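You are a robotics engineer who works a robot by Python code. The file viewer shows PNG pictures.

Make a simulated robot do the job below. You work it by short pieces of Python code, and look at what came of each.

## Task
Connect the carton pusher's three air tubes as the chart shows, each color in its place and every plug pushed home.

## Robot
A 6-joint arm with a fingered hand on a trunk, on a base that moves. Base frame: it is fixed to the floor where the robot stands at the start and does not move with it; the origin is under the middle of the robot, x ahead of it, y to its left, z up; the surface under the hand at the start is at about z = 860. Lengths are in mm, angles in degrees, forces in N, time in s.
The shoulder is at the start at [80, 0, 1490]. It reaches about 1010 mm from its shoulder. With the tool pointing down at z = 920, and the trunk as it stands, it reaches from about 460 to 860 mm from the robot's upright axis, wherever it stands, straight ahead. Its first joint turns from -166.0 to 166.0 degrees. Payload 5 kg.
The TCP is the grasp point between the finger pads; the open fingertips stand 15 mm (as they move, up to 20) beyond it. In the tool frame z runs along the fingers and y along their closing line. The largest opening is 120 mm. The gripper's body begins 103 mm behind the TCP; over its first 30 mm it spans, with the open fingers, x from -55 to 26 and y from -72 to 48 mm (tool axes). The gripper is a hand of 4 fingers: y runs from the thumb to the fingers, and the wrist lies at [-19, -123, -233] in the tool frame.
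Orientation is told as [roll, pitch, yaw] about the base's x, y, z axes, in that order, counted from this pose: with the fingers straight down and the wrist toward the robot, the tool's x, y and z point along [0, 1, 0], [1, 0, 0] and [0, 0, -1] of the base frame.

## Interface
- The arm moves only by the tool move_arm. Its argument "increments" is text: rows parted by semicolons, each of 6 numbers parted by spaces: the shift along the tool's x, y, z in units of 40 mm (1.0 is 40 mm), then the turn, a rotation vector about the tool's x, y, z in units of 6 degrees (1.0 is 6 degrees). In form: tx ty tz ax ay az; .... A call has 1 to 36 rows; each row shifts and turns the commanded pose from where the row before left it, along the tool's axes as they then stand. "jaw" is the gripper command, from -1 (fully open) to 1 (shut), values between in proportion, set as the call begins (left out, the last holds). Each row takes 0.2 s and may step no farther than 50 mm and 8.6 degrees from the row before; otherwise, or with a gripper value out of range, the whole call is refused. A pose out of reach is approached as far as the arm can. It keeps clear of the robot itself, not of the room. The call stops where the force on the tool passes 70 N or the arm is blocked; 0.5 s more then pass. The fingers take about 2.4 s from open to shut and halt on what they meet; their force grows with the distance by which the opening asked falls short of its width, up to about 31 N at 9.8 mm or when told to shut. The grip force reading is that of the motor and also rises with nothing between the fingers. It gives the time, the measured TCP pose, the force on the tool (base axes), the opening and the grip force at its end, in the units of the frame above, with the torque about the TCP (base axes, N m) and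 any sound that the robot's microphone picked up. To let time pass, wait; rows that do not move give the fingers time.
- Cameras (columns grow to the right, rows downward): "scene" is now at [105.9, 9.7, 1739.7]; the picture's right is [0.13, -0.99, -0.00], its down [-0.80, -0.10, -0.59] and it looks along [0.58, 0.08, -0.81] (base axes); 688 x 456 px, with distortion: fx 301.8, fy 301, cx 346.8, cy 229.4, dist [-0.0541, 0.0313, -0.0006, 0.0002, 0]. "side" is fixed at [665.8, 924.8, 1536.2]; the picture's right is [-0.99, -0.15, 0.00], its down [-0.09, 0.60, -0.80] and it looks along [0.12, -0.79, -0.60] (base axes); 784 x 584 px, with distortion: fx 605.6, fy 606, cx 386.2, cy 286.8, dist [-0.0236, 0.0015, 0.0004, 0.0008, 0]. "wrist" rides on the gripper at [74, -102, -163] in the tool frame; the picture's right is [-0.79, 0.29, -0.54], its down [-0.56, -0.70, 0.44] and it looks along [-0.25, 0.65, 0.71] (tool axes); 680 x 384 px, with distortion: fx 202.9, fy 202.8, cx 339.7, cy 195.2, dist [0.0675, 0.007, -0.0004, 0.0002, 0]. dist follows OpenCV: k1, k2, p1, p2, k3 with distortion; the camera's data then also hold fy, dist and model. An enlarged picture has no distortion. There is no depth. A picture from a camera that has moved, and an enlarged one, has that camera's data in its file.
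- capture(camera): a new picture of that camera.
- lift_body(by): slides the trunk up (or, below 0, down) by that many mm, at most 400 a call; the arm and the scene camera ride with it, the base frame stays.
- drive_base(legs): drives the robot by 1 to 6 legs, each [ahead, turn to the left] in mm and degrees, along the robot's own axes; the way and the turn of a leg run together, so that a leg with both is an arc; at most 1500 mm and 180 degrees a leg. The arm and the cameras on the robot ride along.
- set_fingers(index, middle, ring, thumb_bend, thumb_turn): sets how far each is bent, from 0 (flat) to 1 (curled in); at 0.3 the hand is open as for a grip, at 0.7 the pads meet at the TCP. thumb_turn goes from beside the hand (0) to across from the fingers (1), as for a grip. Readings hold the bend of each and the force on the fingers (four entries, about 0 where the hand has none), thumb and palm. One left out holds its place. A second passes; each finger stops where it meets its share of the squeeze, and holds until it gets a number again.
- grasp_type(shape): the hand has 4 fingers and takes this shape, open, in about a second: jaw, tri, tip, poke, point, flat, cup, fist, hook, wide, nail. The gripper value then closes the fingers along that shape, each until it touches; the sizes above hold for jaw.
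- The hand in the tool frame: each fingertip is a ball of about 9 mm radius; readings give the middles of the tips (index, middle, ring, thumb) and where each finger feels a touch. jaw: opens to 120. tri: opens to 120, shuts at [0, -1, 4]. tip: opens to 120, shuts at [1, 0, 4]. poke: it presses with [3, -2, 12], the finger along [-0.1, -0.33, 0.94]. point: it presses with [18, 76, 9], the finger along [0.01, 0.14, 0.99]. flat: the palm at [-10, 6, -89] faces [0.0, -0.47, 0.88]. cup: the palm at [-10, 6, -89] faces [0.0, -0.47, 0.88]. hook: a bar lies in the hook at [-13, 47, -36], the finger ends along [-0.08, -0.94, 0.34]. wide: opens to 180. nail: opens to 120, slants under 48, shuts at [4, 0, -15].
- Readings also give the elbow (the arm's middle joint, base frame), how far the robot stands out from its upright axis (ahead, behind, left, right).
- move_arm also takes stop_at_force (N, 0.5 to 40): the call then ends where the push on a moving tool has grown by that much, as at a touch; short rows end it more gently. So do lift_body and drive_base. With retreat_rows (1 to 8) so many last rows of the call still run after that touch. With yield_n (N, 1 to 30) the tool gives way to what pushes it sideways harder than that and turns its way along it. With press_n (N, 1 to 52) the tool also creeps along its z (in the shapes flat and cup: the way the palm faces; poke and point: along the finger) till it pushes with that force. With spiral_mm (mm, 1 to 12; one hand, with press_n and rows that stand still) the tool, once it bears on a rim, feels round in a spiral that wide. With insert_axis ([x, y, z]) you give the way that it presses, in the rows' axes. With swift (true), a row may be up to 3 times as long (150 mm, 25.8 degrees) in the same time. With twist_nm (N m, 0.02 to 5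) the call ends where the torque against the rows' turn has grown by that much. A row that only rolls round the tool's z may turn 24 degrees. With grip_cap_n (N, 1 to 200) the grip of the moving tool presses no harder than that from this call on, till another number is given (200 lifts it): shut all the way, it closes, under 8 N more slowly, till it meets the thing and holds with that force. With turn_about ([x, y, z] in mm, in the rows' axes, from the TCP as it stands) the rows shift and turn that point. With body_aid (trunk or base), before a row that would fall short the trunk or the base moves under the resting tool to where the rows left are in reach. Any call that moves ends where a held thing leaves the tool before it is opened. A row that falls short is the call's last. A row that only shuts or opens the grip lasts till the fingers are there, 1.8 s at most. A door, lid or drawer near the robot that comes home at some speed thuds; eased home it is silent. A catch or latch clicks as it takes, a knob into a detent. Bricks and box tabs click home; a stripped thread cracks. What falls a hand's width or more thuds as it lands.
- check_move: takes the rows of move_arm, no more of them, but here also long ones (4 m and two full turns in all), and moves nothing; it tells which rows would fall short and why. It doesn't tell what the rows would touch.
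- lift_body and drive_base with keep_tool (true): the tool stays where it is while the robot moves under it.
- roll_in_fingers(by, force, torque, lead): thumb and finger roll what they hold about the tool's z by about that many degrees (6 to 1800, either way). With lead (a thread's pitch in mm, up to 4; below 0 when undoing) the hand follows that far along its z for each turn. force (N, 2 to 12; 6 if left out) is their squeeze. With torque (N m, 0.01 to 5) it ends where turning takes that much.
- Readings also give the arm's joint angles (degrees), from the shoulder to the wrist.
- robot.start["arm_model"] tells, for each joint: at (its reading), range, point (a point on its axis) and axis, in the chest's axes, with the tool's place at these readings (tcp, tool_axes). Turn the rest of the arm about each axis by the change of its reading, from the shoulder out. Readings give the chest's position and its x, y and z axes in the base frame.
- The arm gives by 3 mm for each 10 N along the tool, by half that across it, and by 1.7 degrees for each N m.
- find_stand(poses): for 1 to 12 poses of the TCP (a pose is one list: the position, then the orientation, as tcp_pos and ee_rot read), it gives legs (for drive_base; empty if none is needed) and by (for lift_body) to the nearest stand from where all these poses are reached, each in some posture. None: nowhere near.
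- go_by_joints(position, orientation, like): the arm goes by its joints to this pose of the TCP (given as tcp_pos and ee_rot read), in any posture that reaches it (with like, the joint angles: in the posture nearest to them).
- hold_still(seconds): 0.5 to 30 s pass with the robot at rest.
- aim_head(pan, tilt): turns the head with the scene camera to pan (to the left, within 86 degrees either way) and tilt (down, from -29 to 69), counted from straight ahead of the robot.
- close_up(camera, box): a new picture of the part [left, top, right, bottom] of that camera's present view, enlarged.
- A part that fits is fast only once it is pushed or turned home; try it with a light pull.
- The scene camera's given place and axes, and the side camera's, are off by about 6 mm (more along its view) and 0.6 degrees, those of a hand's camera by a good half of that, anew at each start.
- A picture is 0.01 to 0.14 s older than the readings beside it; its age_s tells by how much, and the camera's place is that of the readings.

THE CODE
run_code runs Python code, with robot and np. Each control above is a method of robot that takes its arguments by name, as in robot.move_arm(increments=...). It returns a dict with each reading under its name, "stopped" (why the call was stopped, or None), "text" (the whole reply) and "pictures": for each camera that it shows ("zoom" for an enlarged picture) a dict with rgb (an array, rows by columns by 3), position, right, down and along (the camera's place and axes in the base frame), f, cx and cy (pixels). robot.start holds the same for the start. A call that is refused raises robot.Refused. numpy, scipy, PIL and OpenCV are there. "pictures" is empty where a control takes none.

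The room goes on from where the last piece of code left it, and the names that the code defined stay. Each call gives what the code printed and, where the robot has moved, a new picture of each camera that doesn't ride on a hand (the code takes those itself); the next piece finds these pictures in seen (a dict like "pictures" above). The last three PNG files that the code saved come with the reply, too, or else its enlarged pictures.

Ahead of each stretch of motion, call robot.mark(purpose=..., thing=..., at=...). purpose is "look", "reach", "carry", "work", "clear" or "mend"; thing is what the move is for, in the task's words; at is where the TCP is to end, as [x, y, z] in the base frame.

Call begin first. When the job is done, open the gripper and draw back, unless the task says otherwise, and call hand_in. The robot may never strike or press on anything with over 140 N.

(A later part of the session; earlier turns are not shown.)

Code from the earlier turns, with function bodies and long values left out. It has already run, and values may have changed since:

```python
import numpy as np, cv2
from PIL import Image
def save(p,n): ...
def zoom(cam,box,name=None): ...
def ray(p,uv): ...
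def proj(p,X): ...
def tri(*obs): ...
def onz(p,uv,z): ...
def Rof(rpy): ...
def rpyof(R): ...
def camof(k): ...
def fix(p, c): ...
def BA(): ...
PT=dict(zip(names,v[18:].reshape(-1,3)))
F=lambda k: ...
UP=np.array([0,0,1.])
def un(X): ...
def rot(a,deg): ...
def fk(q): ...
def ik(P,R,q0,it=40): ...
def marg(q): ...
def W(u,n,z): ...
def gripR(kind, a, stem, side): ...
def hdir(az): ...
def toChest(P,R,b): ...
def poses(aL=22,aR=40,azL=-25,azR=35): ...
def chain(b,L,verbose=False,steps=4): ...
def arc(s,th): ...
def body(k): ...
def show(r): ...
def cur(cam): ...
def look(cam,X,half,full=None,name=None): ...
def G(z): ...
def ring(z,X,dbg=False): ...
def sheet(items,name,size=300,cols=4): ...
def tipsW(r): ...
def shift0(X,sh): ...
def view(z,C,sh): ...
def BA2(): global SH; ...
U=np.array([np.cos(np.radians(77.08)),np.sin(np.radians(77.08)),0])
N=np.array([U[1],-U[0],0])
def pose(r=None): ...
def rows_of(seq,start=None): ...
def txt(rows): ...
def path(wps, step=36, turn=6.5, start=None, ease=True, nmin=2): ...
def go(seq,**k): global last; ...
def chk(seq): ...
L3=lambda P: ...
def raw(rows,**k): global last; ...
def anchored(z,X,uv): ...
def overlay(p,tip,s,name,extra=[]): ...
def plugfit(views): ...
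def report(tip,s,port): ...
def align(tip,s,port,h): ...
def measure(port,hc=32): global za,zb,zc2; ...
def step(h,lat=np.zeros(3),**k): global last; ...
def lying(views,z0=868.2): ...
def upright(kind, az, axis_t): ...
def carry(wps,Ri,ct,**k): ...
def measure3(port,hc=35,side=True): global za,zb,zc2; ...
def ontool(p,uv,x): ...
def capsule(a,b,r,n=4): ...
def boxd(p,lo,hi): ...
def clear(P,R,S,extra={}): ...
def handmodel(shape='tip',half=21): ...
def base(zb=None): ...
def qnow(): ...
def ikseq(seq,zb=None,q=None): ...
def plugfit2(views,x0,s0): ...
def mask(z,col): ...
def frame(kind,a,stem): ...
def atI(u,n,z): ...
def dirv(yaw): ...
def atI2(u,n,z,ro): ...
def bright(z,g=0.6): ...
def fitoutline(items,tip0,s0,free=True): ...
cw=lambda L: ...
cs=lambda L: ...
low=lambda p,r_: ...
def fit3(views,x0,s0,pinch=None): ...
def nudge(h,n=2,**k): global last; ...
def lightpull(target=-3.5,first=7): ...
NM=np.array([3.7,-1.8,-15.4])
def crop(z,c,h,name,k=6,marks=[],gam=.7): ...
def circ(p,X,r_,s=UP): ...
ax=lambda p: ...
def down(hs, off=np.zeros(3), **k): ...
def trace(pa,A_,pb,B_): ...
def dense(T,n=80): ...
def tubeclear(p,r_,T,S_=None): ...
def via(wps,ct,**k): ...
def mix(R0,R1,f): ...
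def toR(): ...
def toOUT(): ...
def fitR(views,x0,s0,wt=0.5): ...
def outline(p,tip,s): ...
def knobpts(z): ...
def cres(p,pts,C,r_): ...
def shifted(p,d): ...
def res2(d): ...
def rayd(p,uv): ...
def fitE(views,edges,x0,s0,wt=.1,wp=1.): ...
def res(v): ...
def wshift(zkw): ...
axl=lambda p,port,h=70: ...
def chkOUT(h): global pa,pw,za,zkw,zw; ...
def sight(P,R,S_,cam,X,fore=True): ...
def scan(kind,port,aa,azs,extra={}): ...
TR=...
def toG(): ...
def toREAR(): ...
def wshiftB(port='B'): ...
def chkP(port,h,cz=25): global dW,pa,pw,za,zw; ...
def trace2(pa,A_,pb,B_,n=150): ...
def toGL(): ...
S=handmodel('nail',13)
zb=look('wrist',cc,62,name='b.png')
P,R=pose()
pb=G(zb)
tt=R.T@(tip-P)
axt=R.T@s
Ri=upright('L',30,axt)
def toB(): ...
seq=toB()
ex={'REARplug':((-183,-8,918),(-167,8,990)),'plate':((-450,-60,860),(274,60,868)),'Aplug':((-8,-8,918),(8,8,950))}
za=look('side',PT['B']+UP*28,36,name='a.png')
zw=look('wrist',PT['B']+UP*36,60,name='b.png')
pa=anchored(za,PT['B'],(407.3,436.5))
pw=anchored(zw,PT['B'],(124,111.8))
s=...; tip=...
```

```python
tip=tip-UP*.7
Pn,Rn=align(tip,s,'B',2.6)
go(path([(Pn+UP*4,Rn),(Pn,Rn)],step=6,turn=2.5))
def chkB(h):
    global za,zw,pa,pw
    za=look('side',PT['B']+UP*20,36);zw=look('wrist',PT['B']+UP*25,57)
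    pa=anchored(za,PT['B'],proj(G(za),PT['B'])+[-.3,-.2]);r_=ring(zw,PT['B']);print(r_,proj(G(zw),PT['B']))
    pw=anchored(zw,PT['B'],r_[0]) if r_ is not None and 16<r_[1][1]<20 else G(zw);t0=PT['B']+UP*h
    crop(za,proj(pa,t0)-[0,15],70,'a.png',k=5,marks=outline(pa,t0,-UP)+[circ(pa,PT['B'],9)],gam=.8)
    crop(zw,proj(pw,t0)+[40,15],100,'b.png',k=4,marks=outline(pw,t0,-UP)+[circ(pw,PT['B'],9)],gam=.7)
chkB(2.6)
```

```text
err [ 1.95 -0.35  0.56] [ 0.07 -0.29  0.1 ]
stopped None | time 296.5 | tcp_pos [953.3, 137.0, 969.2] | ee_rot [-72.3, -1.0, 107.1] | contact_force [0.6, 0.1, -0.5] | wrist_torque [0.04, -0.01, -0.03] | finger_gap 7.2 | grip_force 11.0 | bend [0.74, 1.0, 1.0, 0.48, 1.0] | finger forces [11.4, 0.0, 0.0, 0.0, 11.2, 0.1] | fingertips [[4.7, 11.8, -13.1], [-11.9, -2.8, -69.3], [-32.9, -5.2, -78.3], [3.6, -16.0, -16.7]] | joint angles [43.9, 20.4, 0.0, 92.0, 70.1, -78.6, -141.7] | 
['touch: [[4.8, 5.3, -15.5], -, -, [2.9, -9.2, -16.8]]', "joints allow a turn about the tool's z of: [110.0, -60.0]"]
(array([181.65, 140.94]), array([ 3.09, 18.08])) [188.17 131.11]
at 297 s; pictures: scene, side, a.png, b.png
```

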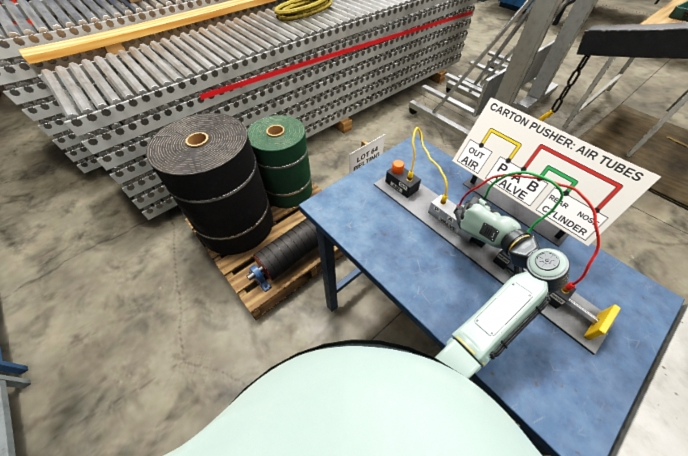

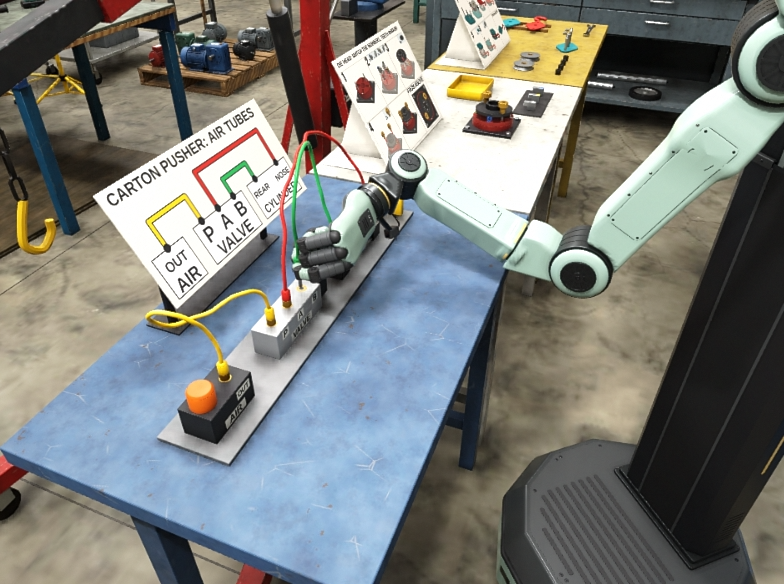

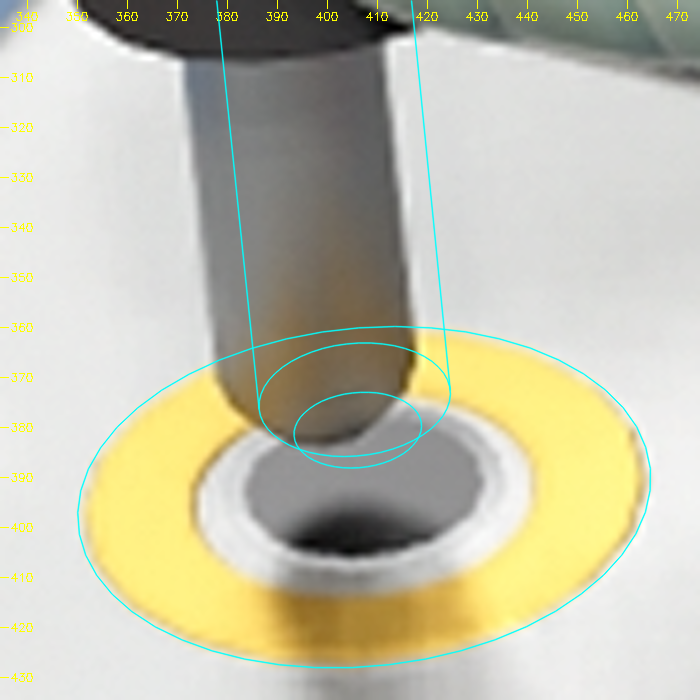

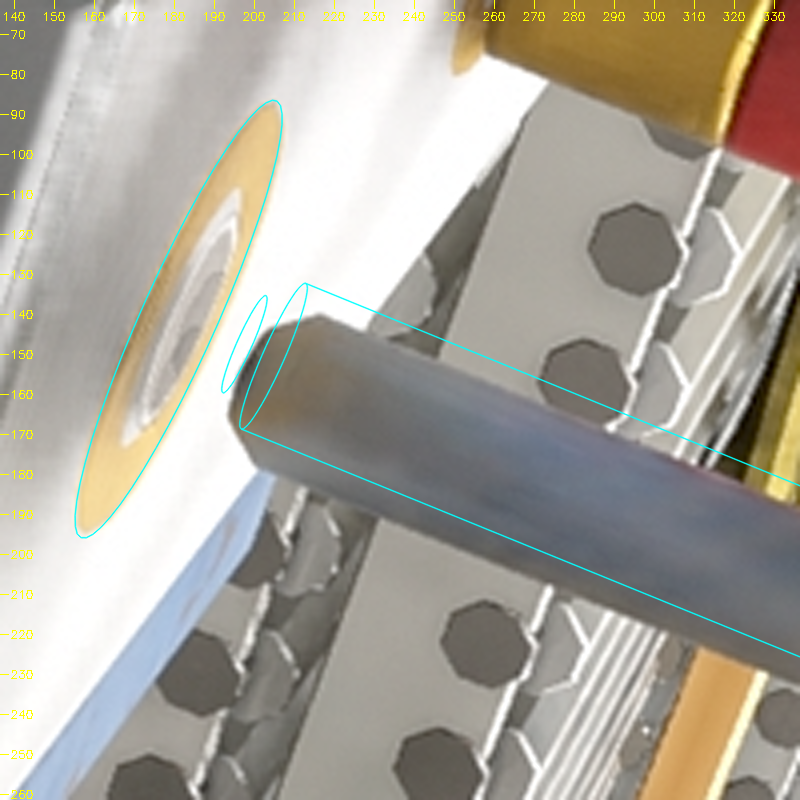

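```python
tip,s=fitE([(pw,{0:(198,155)}),(pa,{0:(398,376)})],[(pa,3,[(371.5,310),(377.5,368),(411,310),(417.5,364)]),(pw,3,[(220,141),(330,187),(205,180),(320,226)])],PT['B']+UP*3,-UP,wt=.1,wp=.6)
report(tip,s,'B')
d=tip-PT['B'];d[2]=0
if np.linalg.norm(d)<2.5:
    down([1.4],off=-d*.9);chkB(1.6)
```

```text
res [ 0.1 -0.   0.1  0.   0.   0.1  0.1  0.1  0.2  0.   0.1  0.   0.   0.2
 -0. ]
tip-port u,n,z [0.1  1.17 3.11] lean u,n deg [-0.62 -0.34] tool tip [50.75 -2.35 -3.65] tool axis [ 0.96 -0.02  0.29]
stopped None | time 297.0 | tcp_pos [950.7, 137.9, 967.6] | ee_rot [-72.3, -0.9, 107.1] | contact_force [0.1, 0.1, -0.5] | wrist_torque [0.01, -0.02, -0.01] | finger_gap 7.2 | grip_force 11.3 | bend [0.74, 1.0, 1.0, 0.48, 1.0] | finger forces [11.4, 0.0, 0.0, 0.1, 11.2, 0.0] | fingertips [[4.7, 11.8, -13.1], [-11.9, -2.8, -69.3], [-32.9, -5.2, -78.3], [3.6, -16.0, -16.7]] | joint angles [43.9, 20.1, 0.0, 92.1, 70.1, -78.6, -141.8] | 
['touch: [[4.3, 5.3, -14.9], -, -, [2.7, -8.7, -15.3]]', "joints allow a turn about the tool's z of: [110.0, -60.0]"]
(array([186.5 , 139.07]), array([ 3.  , 18.28])) [187.98 131.18]
at 297 s; pictures: scene, side, a.png, b.png
```

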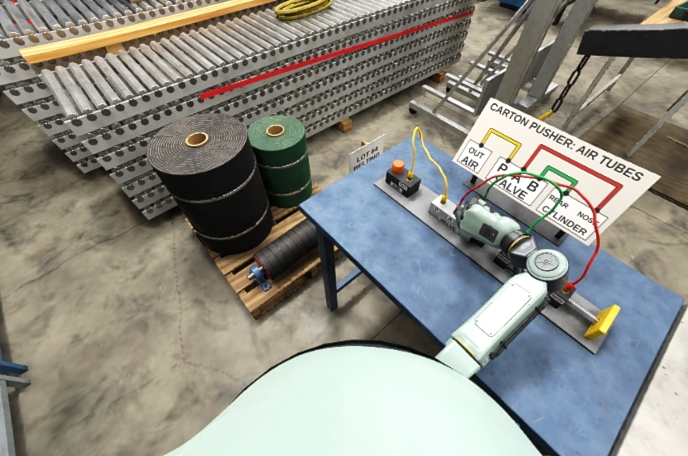

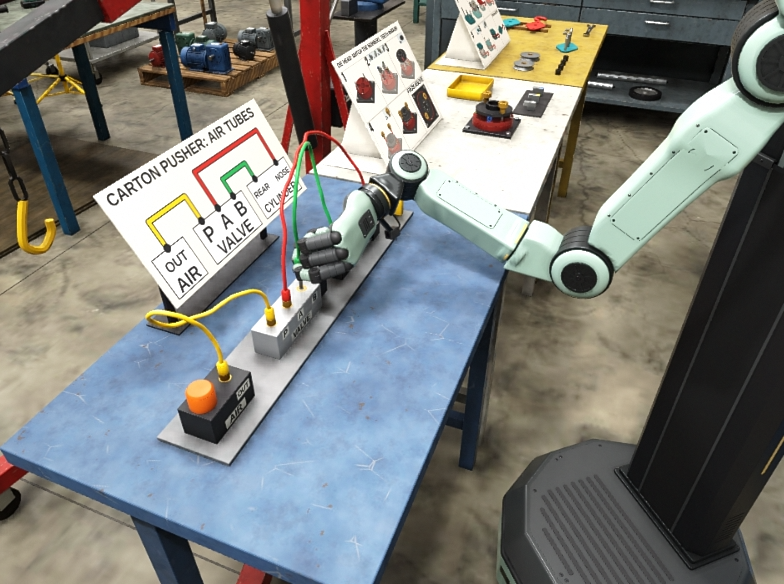

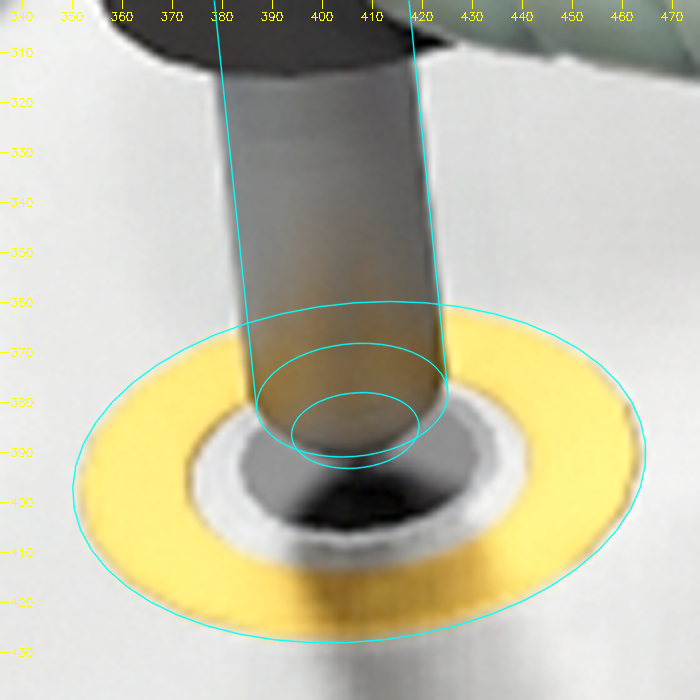

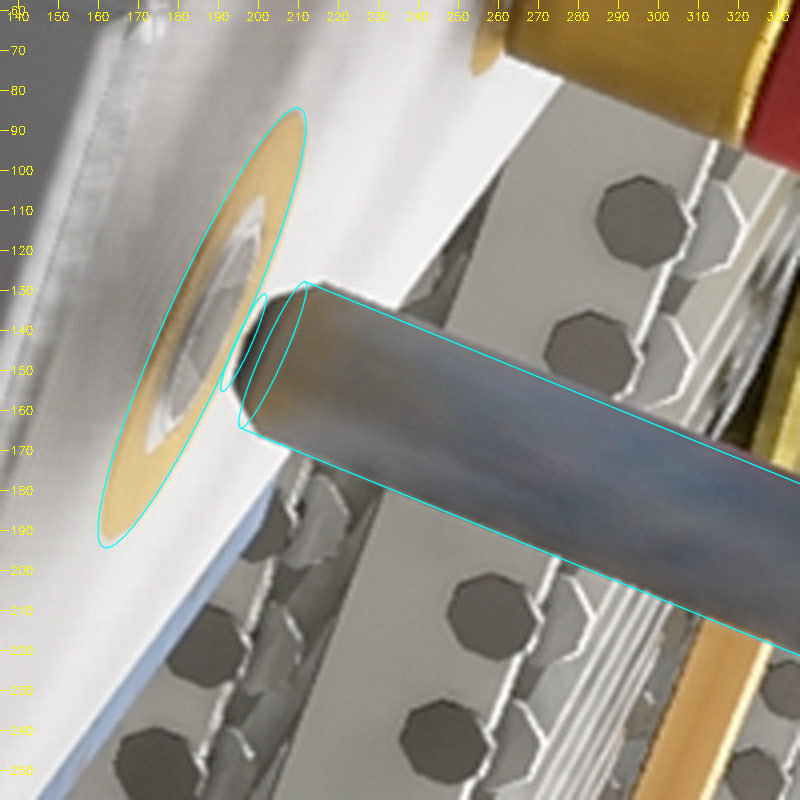

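```python
robot.mark(purpose='work',thing='green plug into valve port B',at=L3(pose()[0]-UP*31))
z0=pose()[0][2]
down([.8,1.8,3,4.5,6.5,8.5,10.5,12.5,14.5,16.5,18.5,20],stop_at_force=3.5)
went=z0-pose()[0][2];print('went',went)
if went>10:
    P,R=pose();dn=R.T@-UP
    raw([np.zeros(6)]*7,jaw=1,grip_cap_n=24,press_n=17,insert_axis=[float(x) for x in dn]);print('went',z0-pose()[0][2])
za=look('side',PT['B']+UP*18,36,name='a.png');zw=look('wrist',PT['B']+UP*20,57,name='b.png')
```

```text
stopped stopped in row 5: the force on the tool changed by as much as was asked; the commanded pose now lies on the row's line, as far along as the tool got | time 298.5 | tcp_pos [950.2, 136.6, 966.0] | ee_rot [-72.3, -1.0, 107.1] | contact_force [-0.8, 0.9, 1.5] | wrist_torque [0.01, -0.01, -0.04] | finger_gap 7.9 | grip_force 11.2 | bend [0.74, 1.0, 1.0, 0.48, 1.0] | finger forces [11.5, 0.0, 0.0, 0.0, 11.1, 0.1] | fingertips [[5.4, 10.9, -14.0], [-11.9, -2.8, -69.3], [-32.9, -5.2, -78.3], [1.8, -15.9, -17.0]] | joint angles [43.9, 19.9, 0.0, 92.1, 70.1, -78.5, -142.1] | 
['touch: [[4.6, 6.1, -14.7], -, -, [1.7, -8.8, -17.3]]', "joints allow a turn about the tool's z of: [110.0, -60.0]", "stopped in row 5: the force on the tool changed by as much as was asked; the commanded pose now lies on the row's line, as far along as the tool got"]
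went 1.6000000000000227
at 299 s; pictures: scene, side, a.png, b.png
```

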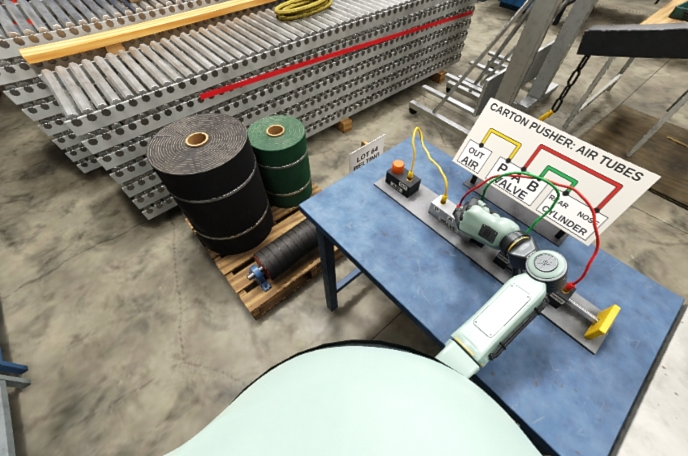

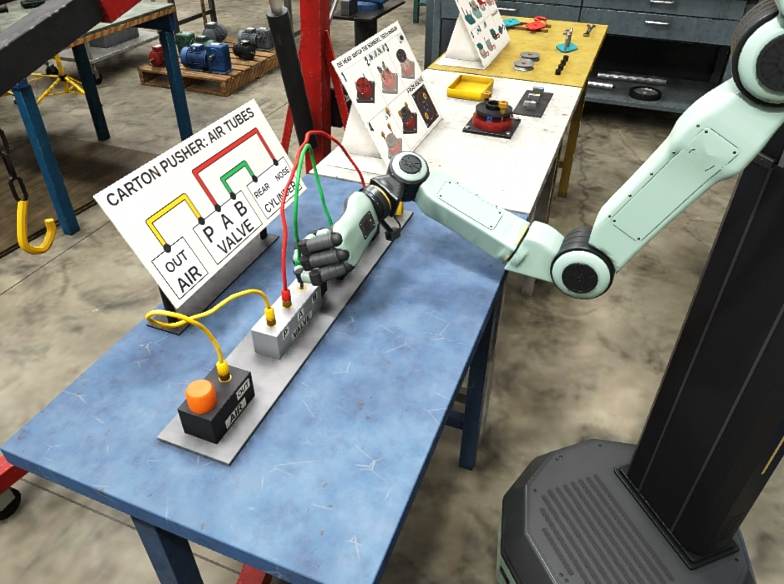

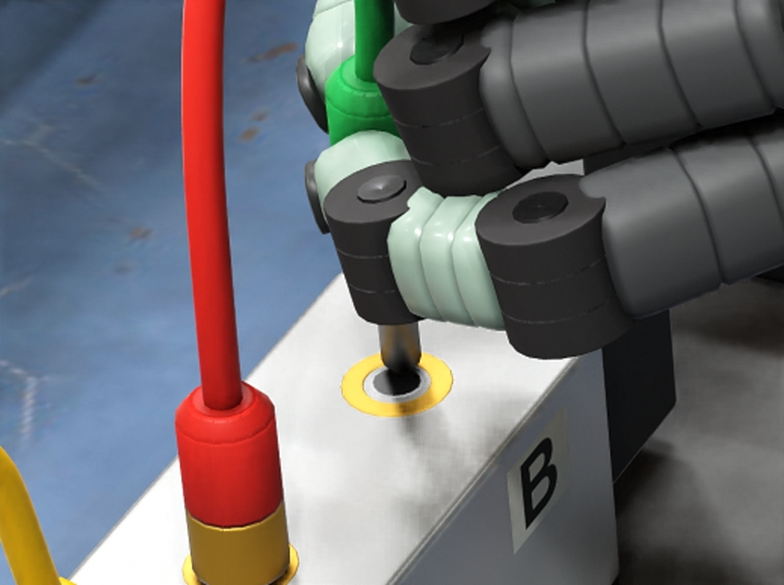

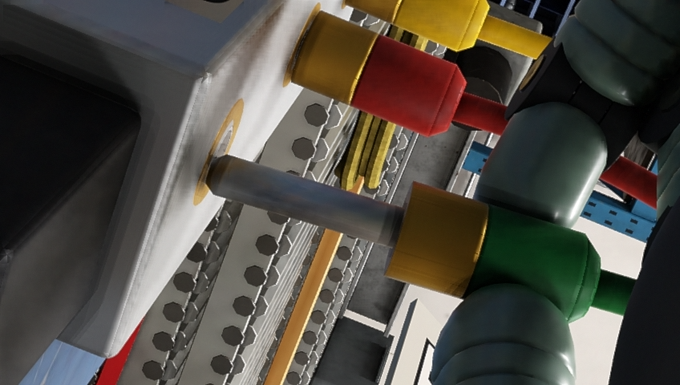

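```python
robot.mark(purpose='mend',thing='green plug over valve port B',at=L3(pose()[0]+UP*3))
down([-2.2,-4.2])
chkB(2.0)
Image.fromarray(zw['rgb']).save('c.png')
```

```text
stopped None | time 299.2 | tcp_pos [950.3, 138.2, 970.4] | ee_rot [-72.3, -0.9, 107.1] | contact_force [0.4, 0.4, 0.5] | wrist_torque [0.0, 0.0, -0.01] | finger_gap 7.9 | grip_force 10.8 | bend [0.74, 1.0, 1.0, 0.48, 1.0] | finger forces [11.3, 0.0, 0.0, 0.0, 11.2, 0.0] | fingertips [[5.4, 10.9, -14.0], [-11.9, -2.8, -69.3], [-32.9, -5.2, -78.3], [1.8, -15.9, -17.0]] | joint angles [43.8, 20.1, 0.0, 92.4, 70.0, -78.6, -141.6] | 
['touch: [[4.6, 4.5, -14.9], -, -, [3.0, -8.8, -16.9]]', "joints allow a turn about the tool's z of: [110.0, -60.0]"]
(array([177.58, 139.55]), array([ 3.12, 18.03])) [186.64 130.84]
at 299 s; pictures: scene, side, a.png, b.png, c.png
```

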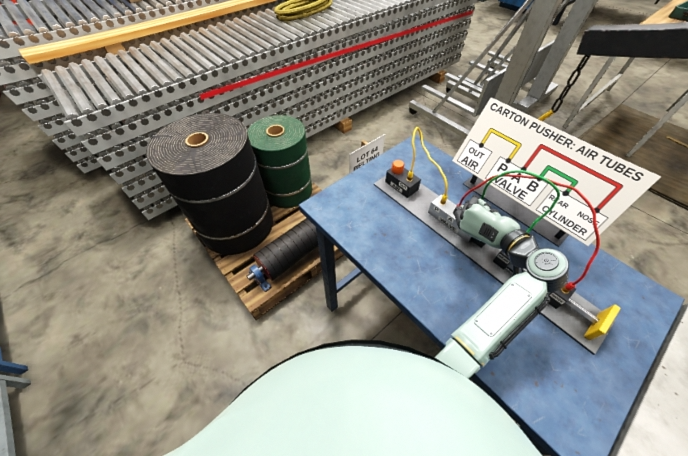

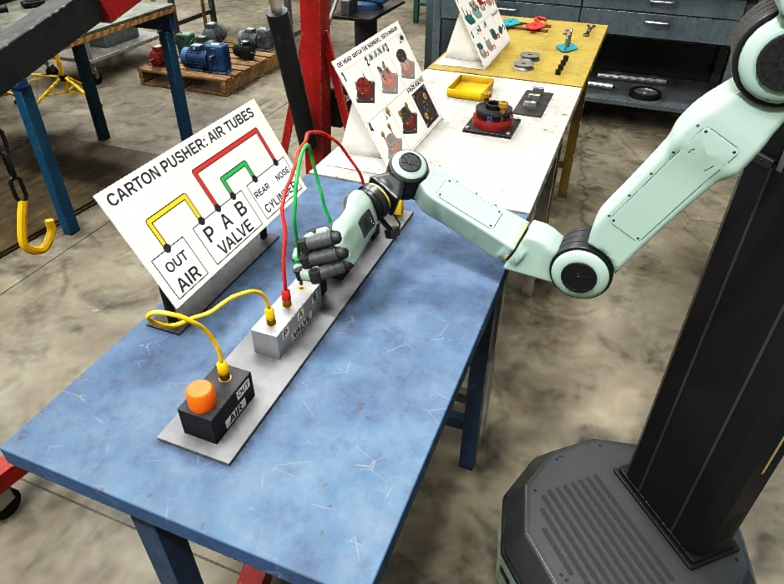

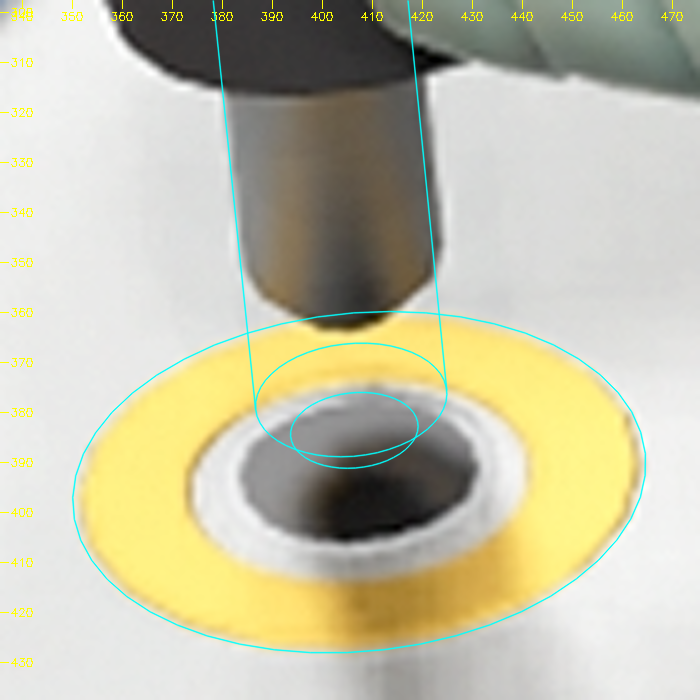

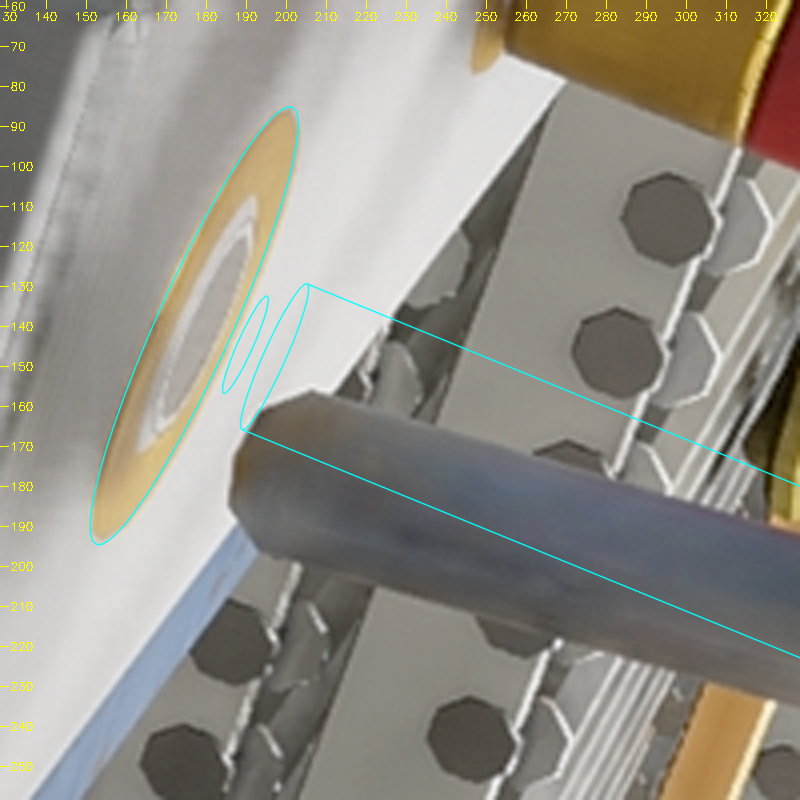

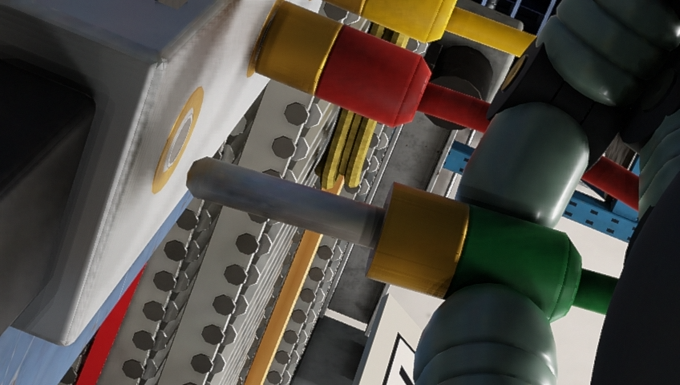

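```python
tip,s=fitE([(pw,{0:(189,175),29.8:(381,231),59.3:(575,287)}),(pa,{0:(404.5,356)})],[(pa,3,[(380.5,318),(385,348),(420,315),(423.5,342)]),(pw,3,[(210,157),(320,189),(200,199),(320,231)])],PT['B']+UP*3,-UP,wt=.1,wp=.5)
report(tip,s,'B')
Pn,Rn=align(tip,s,'B',2.2)
print(low(Pn-UP*32,Rn),clear(Pn-UP*32,Rn,S,ex))
P,R=pose();tt=R.T@(tip-P)
go(via([(PT['B']+UP*2.2,Rn)],tt,step=3,turn=2.5))
chkB(2.2)
Image.fromarray(zw['rgb']).save('c.png')
```

```text
res [ 0.3 -0.1  0.2 -0.1 -0.6 -0.2 -0.1 -0.2  0.3 -0.1 -0.1  0.2  0.1  0.2
  0.3 -0.2 -0.1  0.2 -0. ]
tip-port u,n,z [-3.81  2.27  4.63] lean u,n deg [-3.78  4.53] tool tip [49.91 -8.23 -2.33] tool axis [ 0.94 -0.11  0.34]
890.6 {'air': 167.2, 'valve': 4.7, 'cyl': 38.3, 'pusher': 145.7, 'knob': 222.3, 'chart': 93.4, 'REARplug': 24.6, 'plate': 33.4, 'Aplug': 7.8}
err [-0.67 -0.86 -1.43] [ 0.11  0.5  -0.02]
stopped None | time 300.5 | tcp_pos [951.2, 137.7, 966.4] | ee_rot [-69.8, -6.7, 106.9] | contact_force [-0.6, 0.3, 0.1] | wrist_torque [-0.01, -0.02, -0.04] | finger_gap 7.9 | grip_force 11.1 | bend [0.74, 1.0, 1.0, 0.48, 1.0] | finger forces [11.4, 0.0, 0.1, 0.0, 11.2, 0.0] | fingertips [[5.4, 10.9, -14.0], [-11.9, -2.8, -69.3], [-32.9, -5.2, -78.3], [1.8, -15.9, -17.0]] | joint angles [44.5, 21.1, 0.0, 89.7, 72.9, -79.0, -138.0] | 
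['touch: [[4.4, 5.0, -14.1], -, -, [2.8, -8.7, -16.5]]', "joints allow a turn about the tool's z of: [110.0, -60.0]"]
(array([258.2 ,  76.84]), array([6.79, 9.71])) [176.29 148.82]
at 301 s; pictures: scene, side, a.png, b.png, c.png
```

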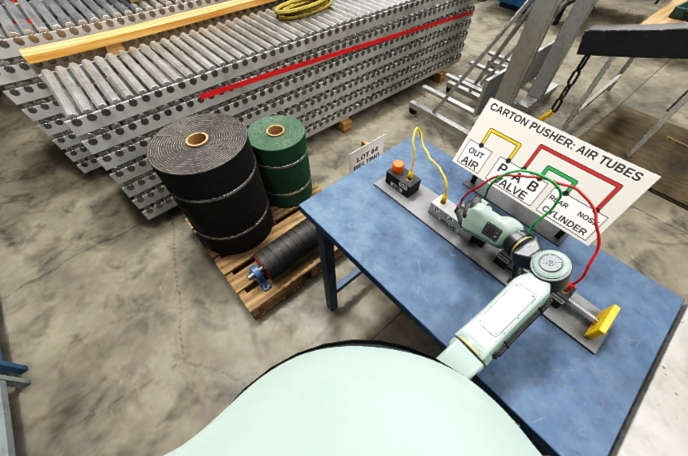

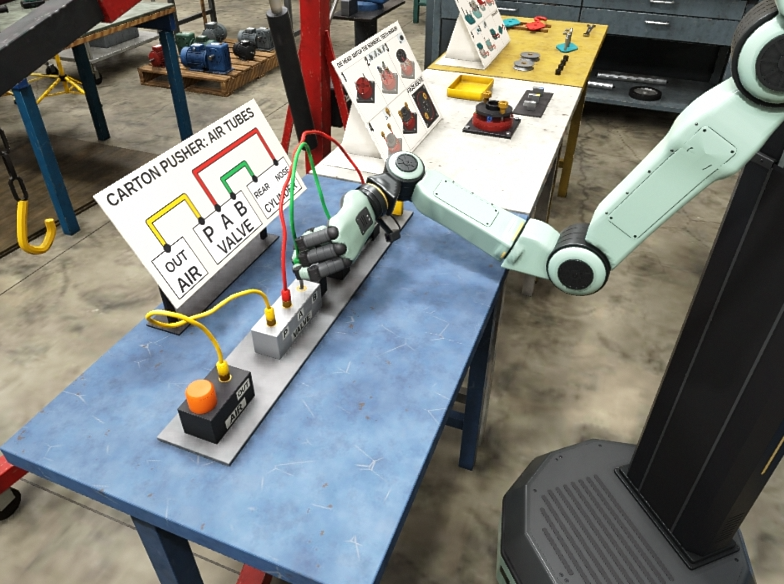

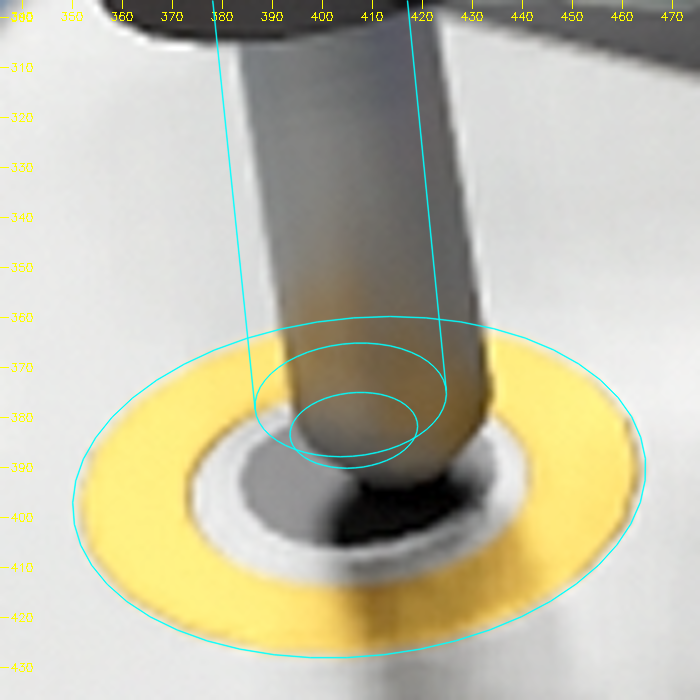

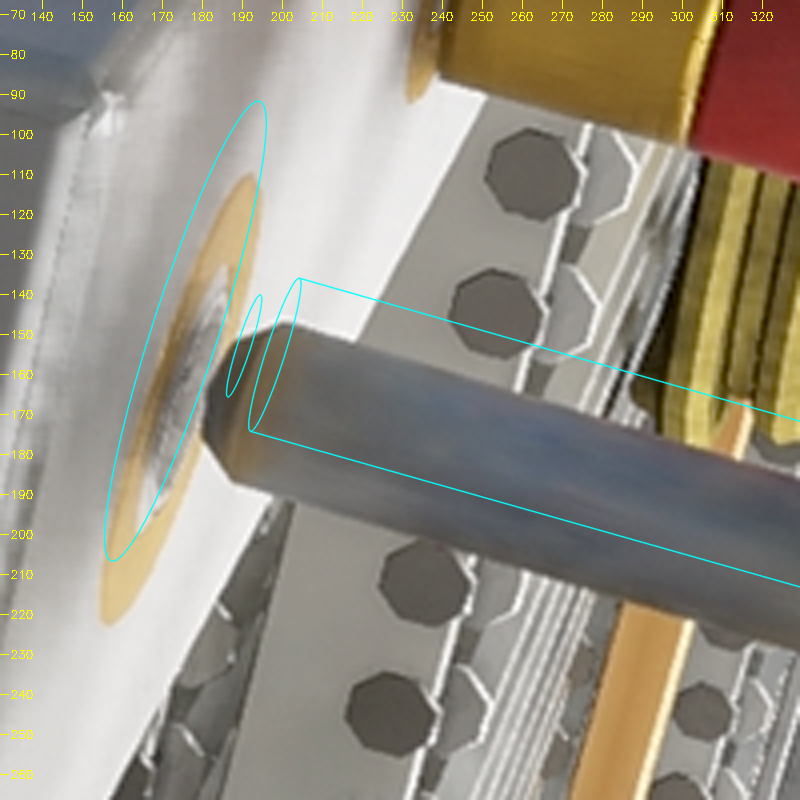

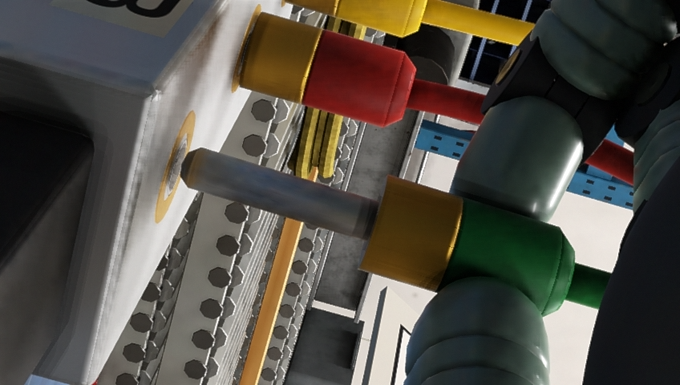

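```python
pw=anchored(zw,PT['B'],(174.5,166.5))
tip,s=fitE([(pw,{0:(183,165),29.8:(374,223),59.3:(572,282)}),(pa,{0:(414,386.5)})],[(pa,3,[(383.5,308),(394,378),(423.5,305),(434,372)]),(pw,3,[(206,148),(320,183),(192,188),(320,225)])],PT['B']+UP*2,-UP,wt=.1,wp=.4)
report(tip,s,'B')
d=tip-PT['B'];d[2]=0
def chkB2(h):
    global za,zw,pa,pw
    za=look('side',PT['B']+UP*20,36);zw=look('wrist',PT['B']+UP*25,57)
    pa=anchored(za,PT['B'],proj(G(za),PT['B'])+[-.3,-.2]);pw=G(zw);t0=PT['B']+UP*h
    crop(za,proj(pa,t0)-[0,15],70,'a.png',k=5,marks=outline(pa,t0,-UP)+[circ(pa,PT['B'],9)],gam=.8)
    crop(zw,proj(pw,t0)+[30,20],85,'b.png',k=5,gam=.7)
if np.linalg.norm(d)<2.5:
    down([0.3],off=-d*.9);chkB2(1.2)
```

```text
res [ 0.4 -0.   0.2 -0.  -0.7 -0.2  0.  -0.2  0.2  0.1  0.   0.3  0.1  0.1
  0.2 -0.1 -0.1  0.2  0. ]
tip-port u,n,z [-0.44 -1.24  2.11] lean u,n deg [-0.49 -1.54] tool tip [48.88 -7.44 -2.75] tool axis [ 0.94 -0.11  0.32]
stopped None | time 301.1 | tcp_pos [952.0, 138.2, 966.7] | ee_rot [-69.8, -6.6, 106.9] | contact_force [0.1, -0.3, 0.0] | wrist_torque [0.04, 0.01, 0.02] | finger_gap 7.9 | grip_force 11.4 | bend [0.74, 1.0, 1.0, 0.48, 1.0] | finger forces [11.4, 0.0, 0.0, 0.1, 11.2, 0.1] | fingertips [[5.4, 10.9, -14.0], [-11.9, -2.8, -69.3], [-32.9, -5.2, -78.3], [1.8, -15.9, -17.0]] | joint angles [44.3, 21.2, 0.0, 89.4, 72.8, -78.8, -138.1] | 
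['touch: [[4.8, 4.6, -14.8], -, -, [3.3, -8.6, -16.4]]', "joints allow a turn about the tool's z of: [110.0, -60.0]"]
at 301 s; pictures: scene, side, a.png, b.png
```

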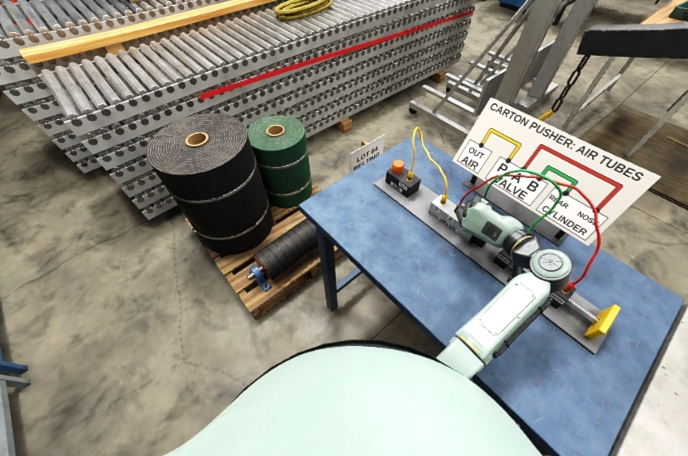

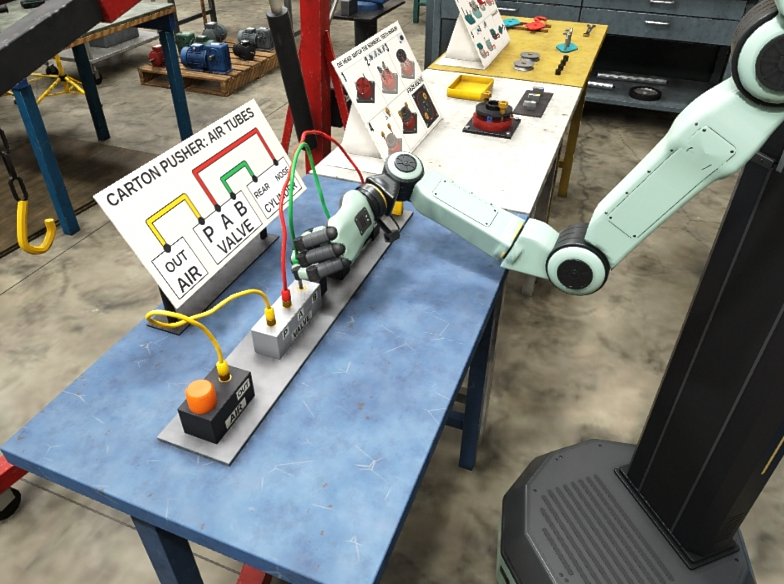

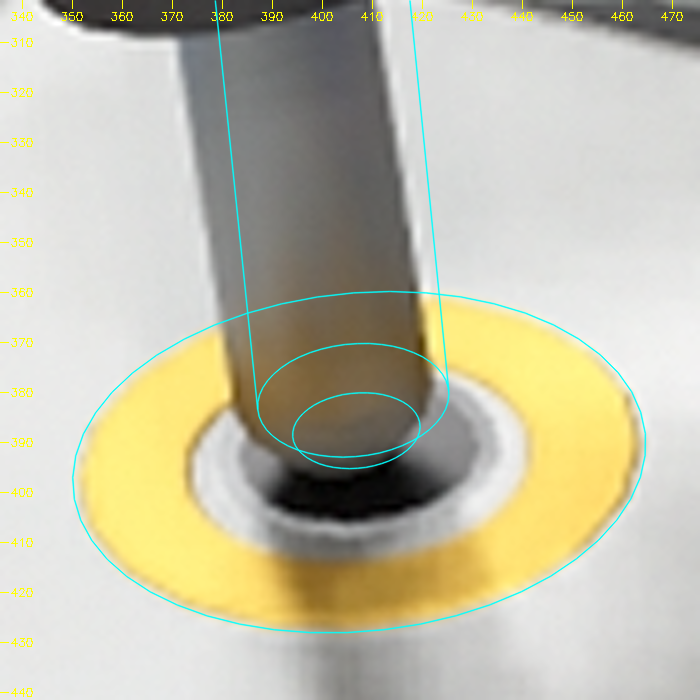

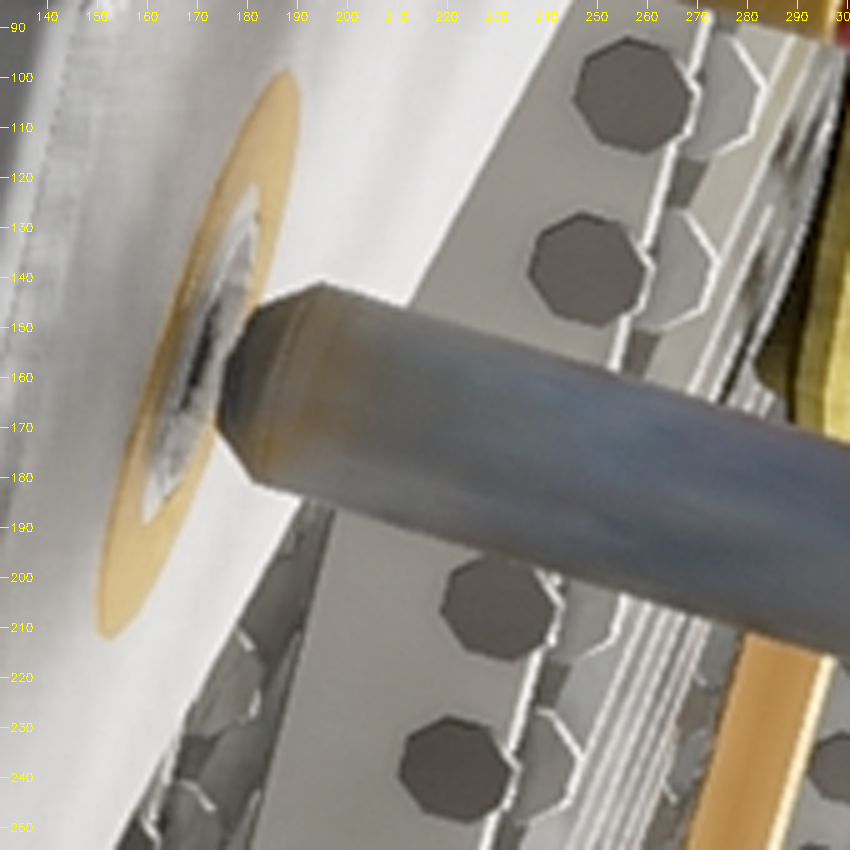

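```python
robot.mark(purpose='work',thing='green plug into valve port B',at=L3(pose()[0]-UP*31))
z0=pose()[0][2]
down([.6,1.6,2.6],off=-hdir(62)*.55)
chkB2(-1.4)
```

```text
stopped None | time 302.1 | tcp_pos [952.3, 137.9, 963.2] | ee_rot [-69.8, -6.6, 106.9] | contact_force [0.4, 0.1, -0.2] | wrist_torque [0.03, -0.03, -0.03] | finger_gap 7.9 | grip_force 10.9 | bend [0.74, 1.0, 1.0, 0.48, 1.0] | finger forces [11.3, 0.0, 0.1, 0.0, 11.3, 0.0] | fingertips [[5.4, 10.9, -14.0], [-11.9, -2.8, -69.3], [-32.9, -5.2, -78.3], [1.8, -15.9, -17.0]] | joint angles [44.4, 21.1, 0.0, 89.1, 72.9, -78.8, -138.5] | 
['touch: [[4.9, 4.9, -14.7], -, -, [2.8, -8.9, -16.6]]', "joints allow a turn about the tool's z of: [110.0, -60.0]"]
at 302 s; pictures: scene, side, a.png, b.png
```

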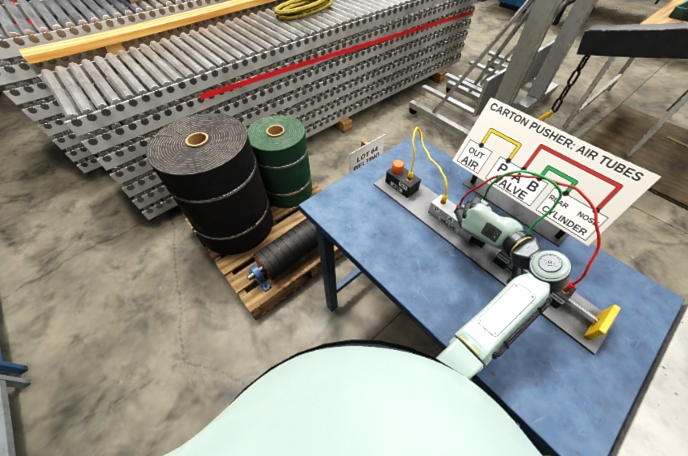

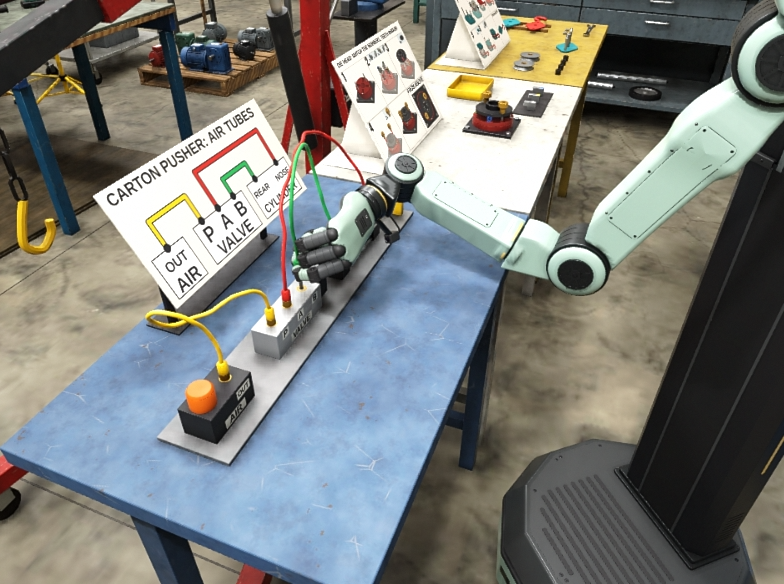

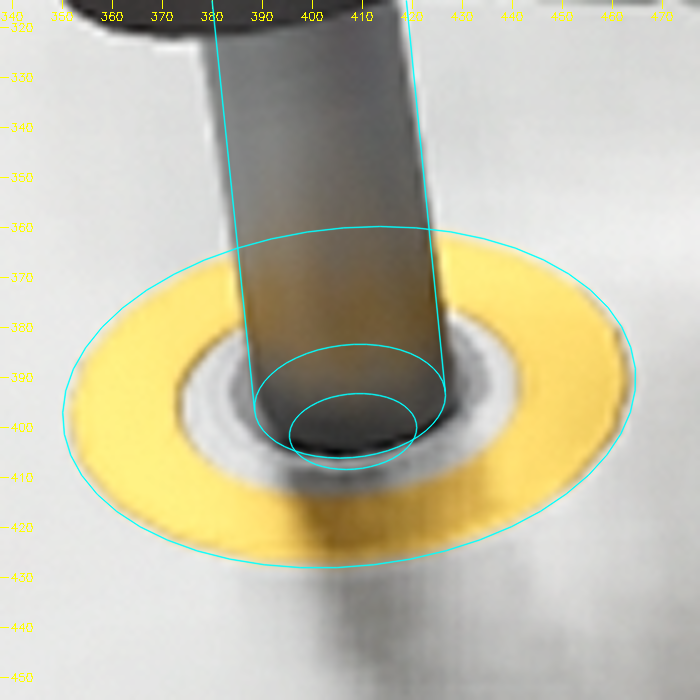

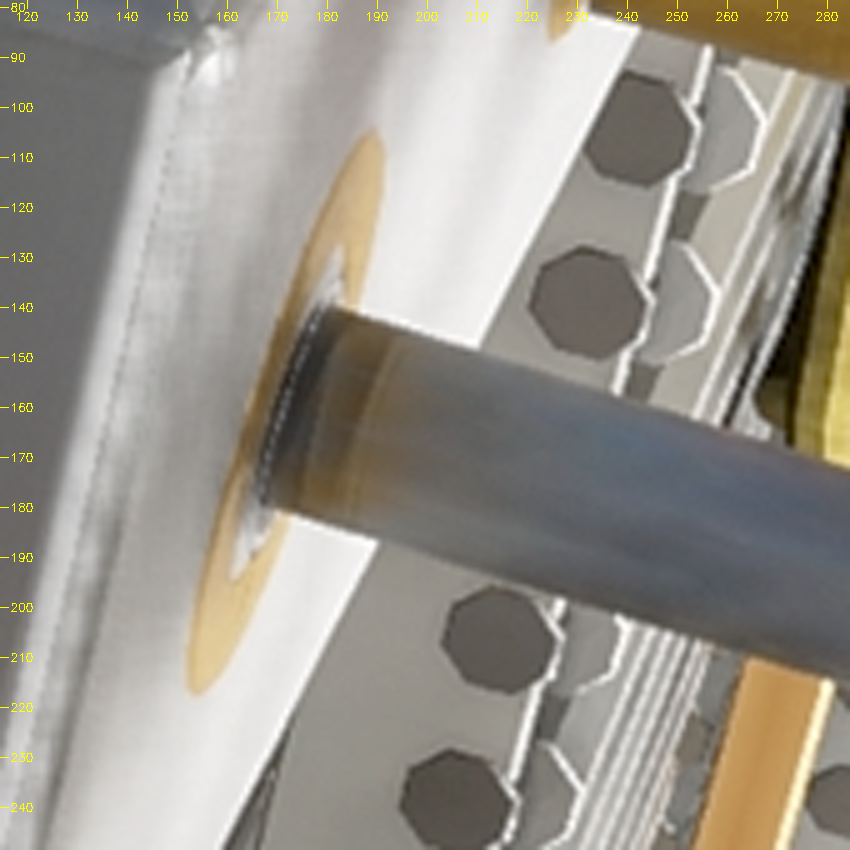

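```python
z1=pose()[0][2]
down([1,2.2,3.6,5.4,7.4,9.4,11.4,13.4,15.4,17],stop_at_force=3.5)
went=z1-pose()[0][2];print('went',went)
za=look('side',PT['B']+UP*18,36,name='a.png');zw=look('wrist',PT['B']+UP*20,57,name='b.png')
```

```text
stopped stopped in row 8: the force on the tool changed by as much as was asked; the commanded pose now lies on the row's line, as far along as the tool got | time 304.2 | tcp_pos [952.2, 137.1, 955.8] | ee_rot [-69.8, -6.6, 106.9] | contact_force [0.4, 0.1, -0.1] | wrist_torque [-0.04, 0.0, -0.01] | finger_gap 7.4 | grip_force 10.7 | bend [0.74, 1.0, 1.0, 0.48, 1.0] | finger forces [10.5, 0.0, 0.1, 0.0, 11.1, 0.0] | fingertips [[5.4, 10.9, -14.0], [-11.9, -2.8, -69.3], [-32.9, -5.2, -78.3], [1.7, -16.7, -16.1]] | joint angles [44.4, 20.7, 0.0, 88.2, 73.1, -78.4, -139.8] | 
['touch: [[4.9, 4.9, -14.8], -, -, [2.9, -9.7, -16.4]]', "joints allow a turn about the tool's z of: [110.0, -60.0]", "stopped in row 8: the force on the tool changed by as much as was asked; the commanded pose now lies on the row's line, as far along as the tool got"]
went 7.400000000000091
at 304 s; pictures: scene, side, a.png, b.png
```

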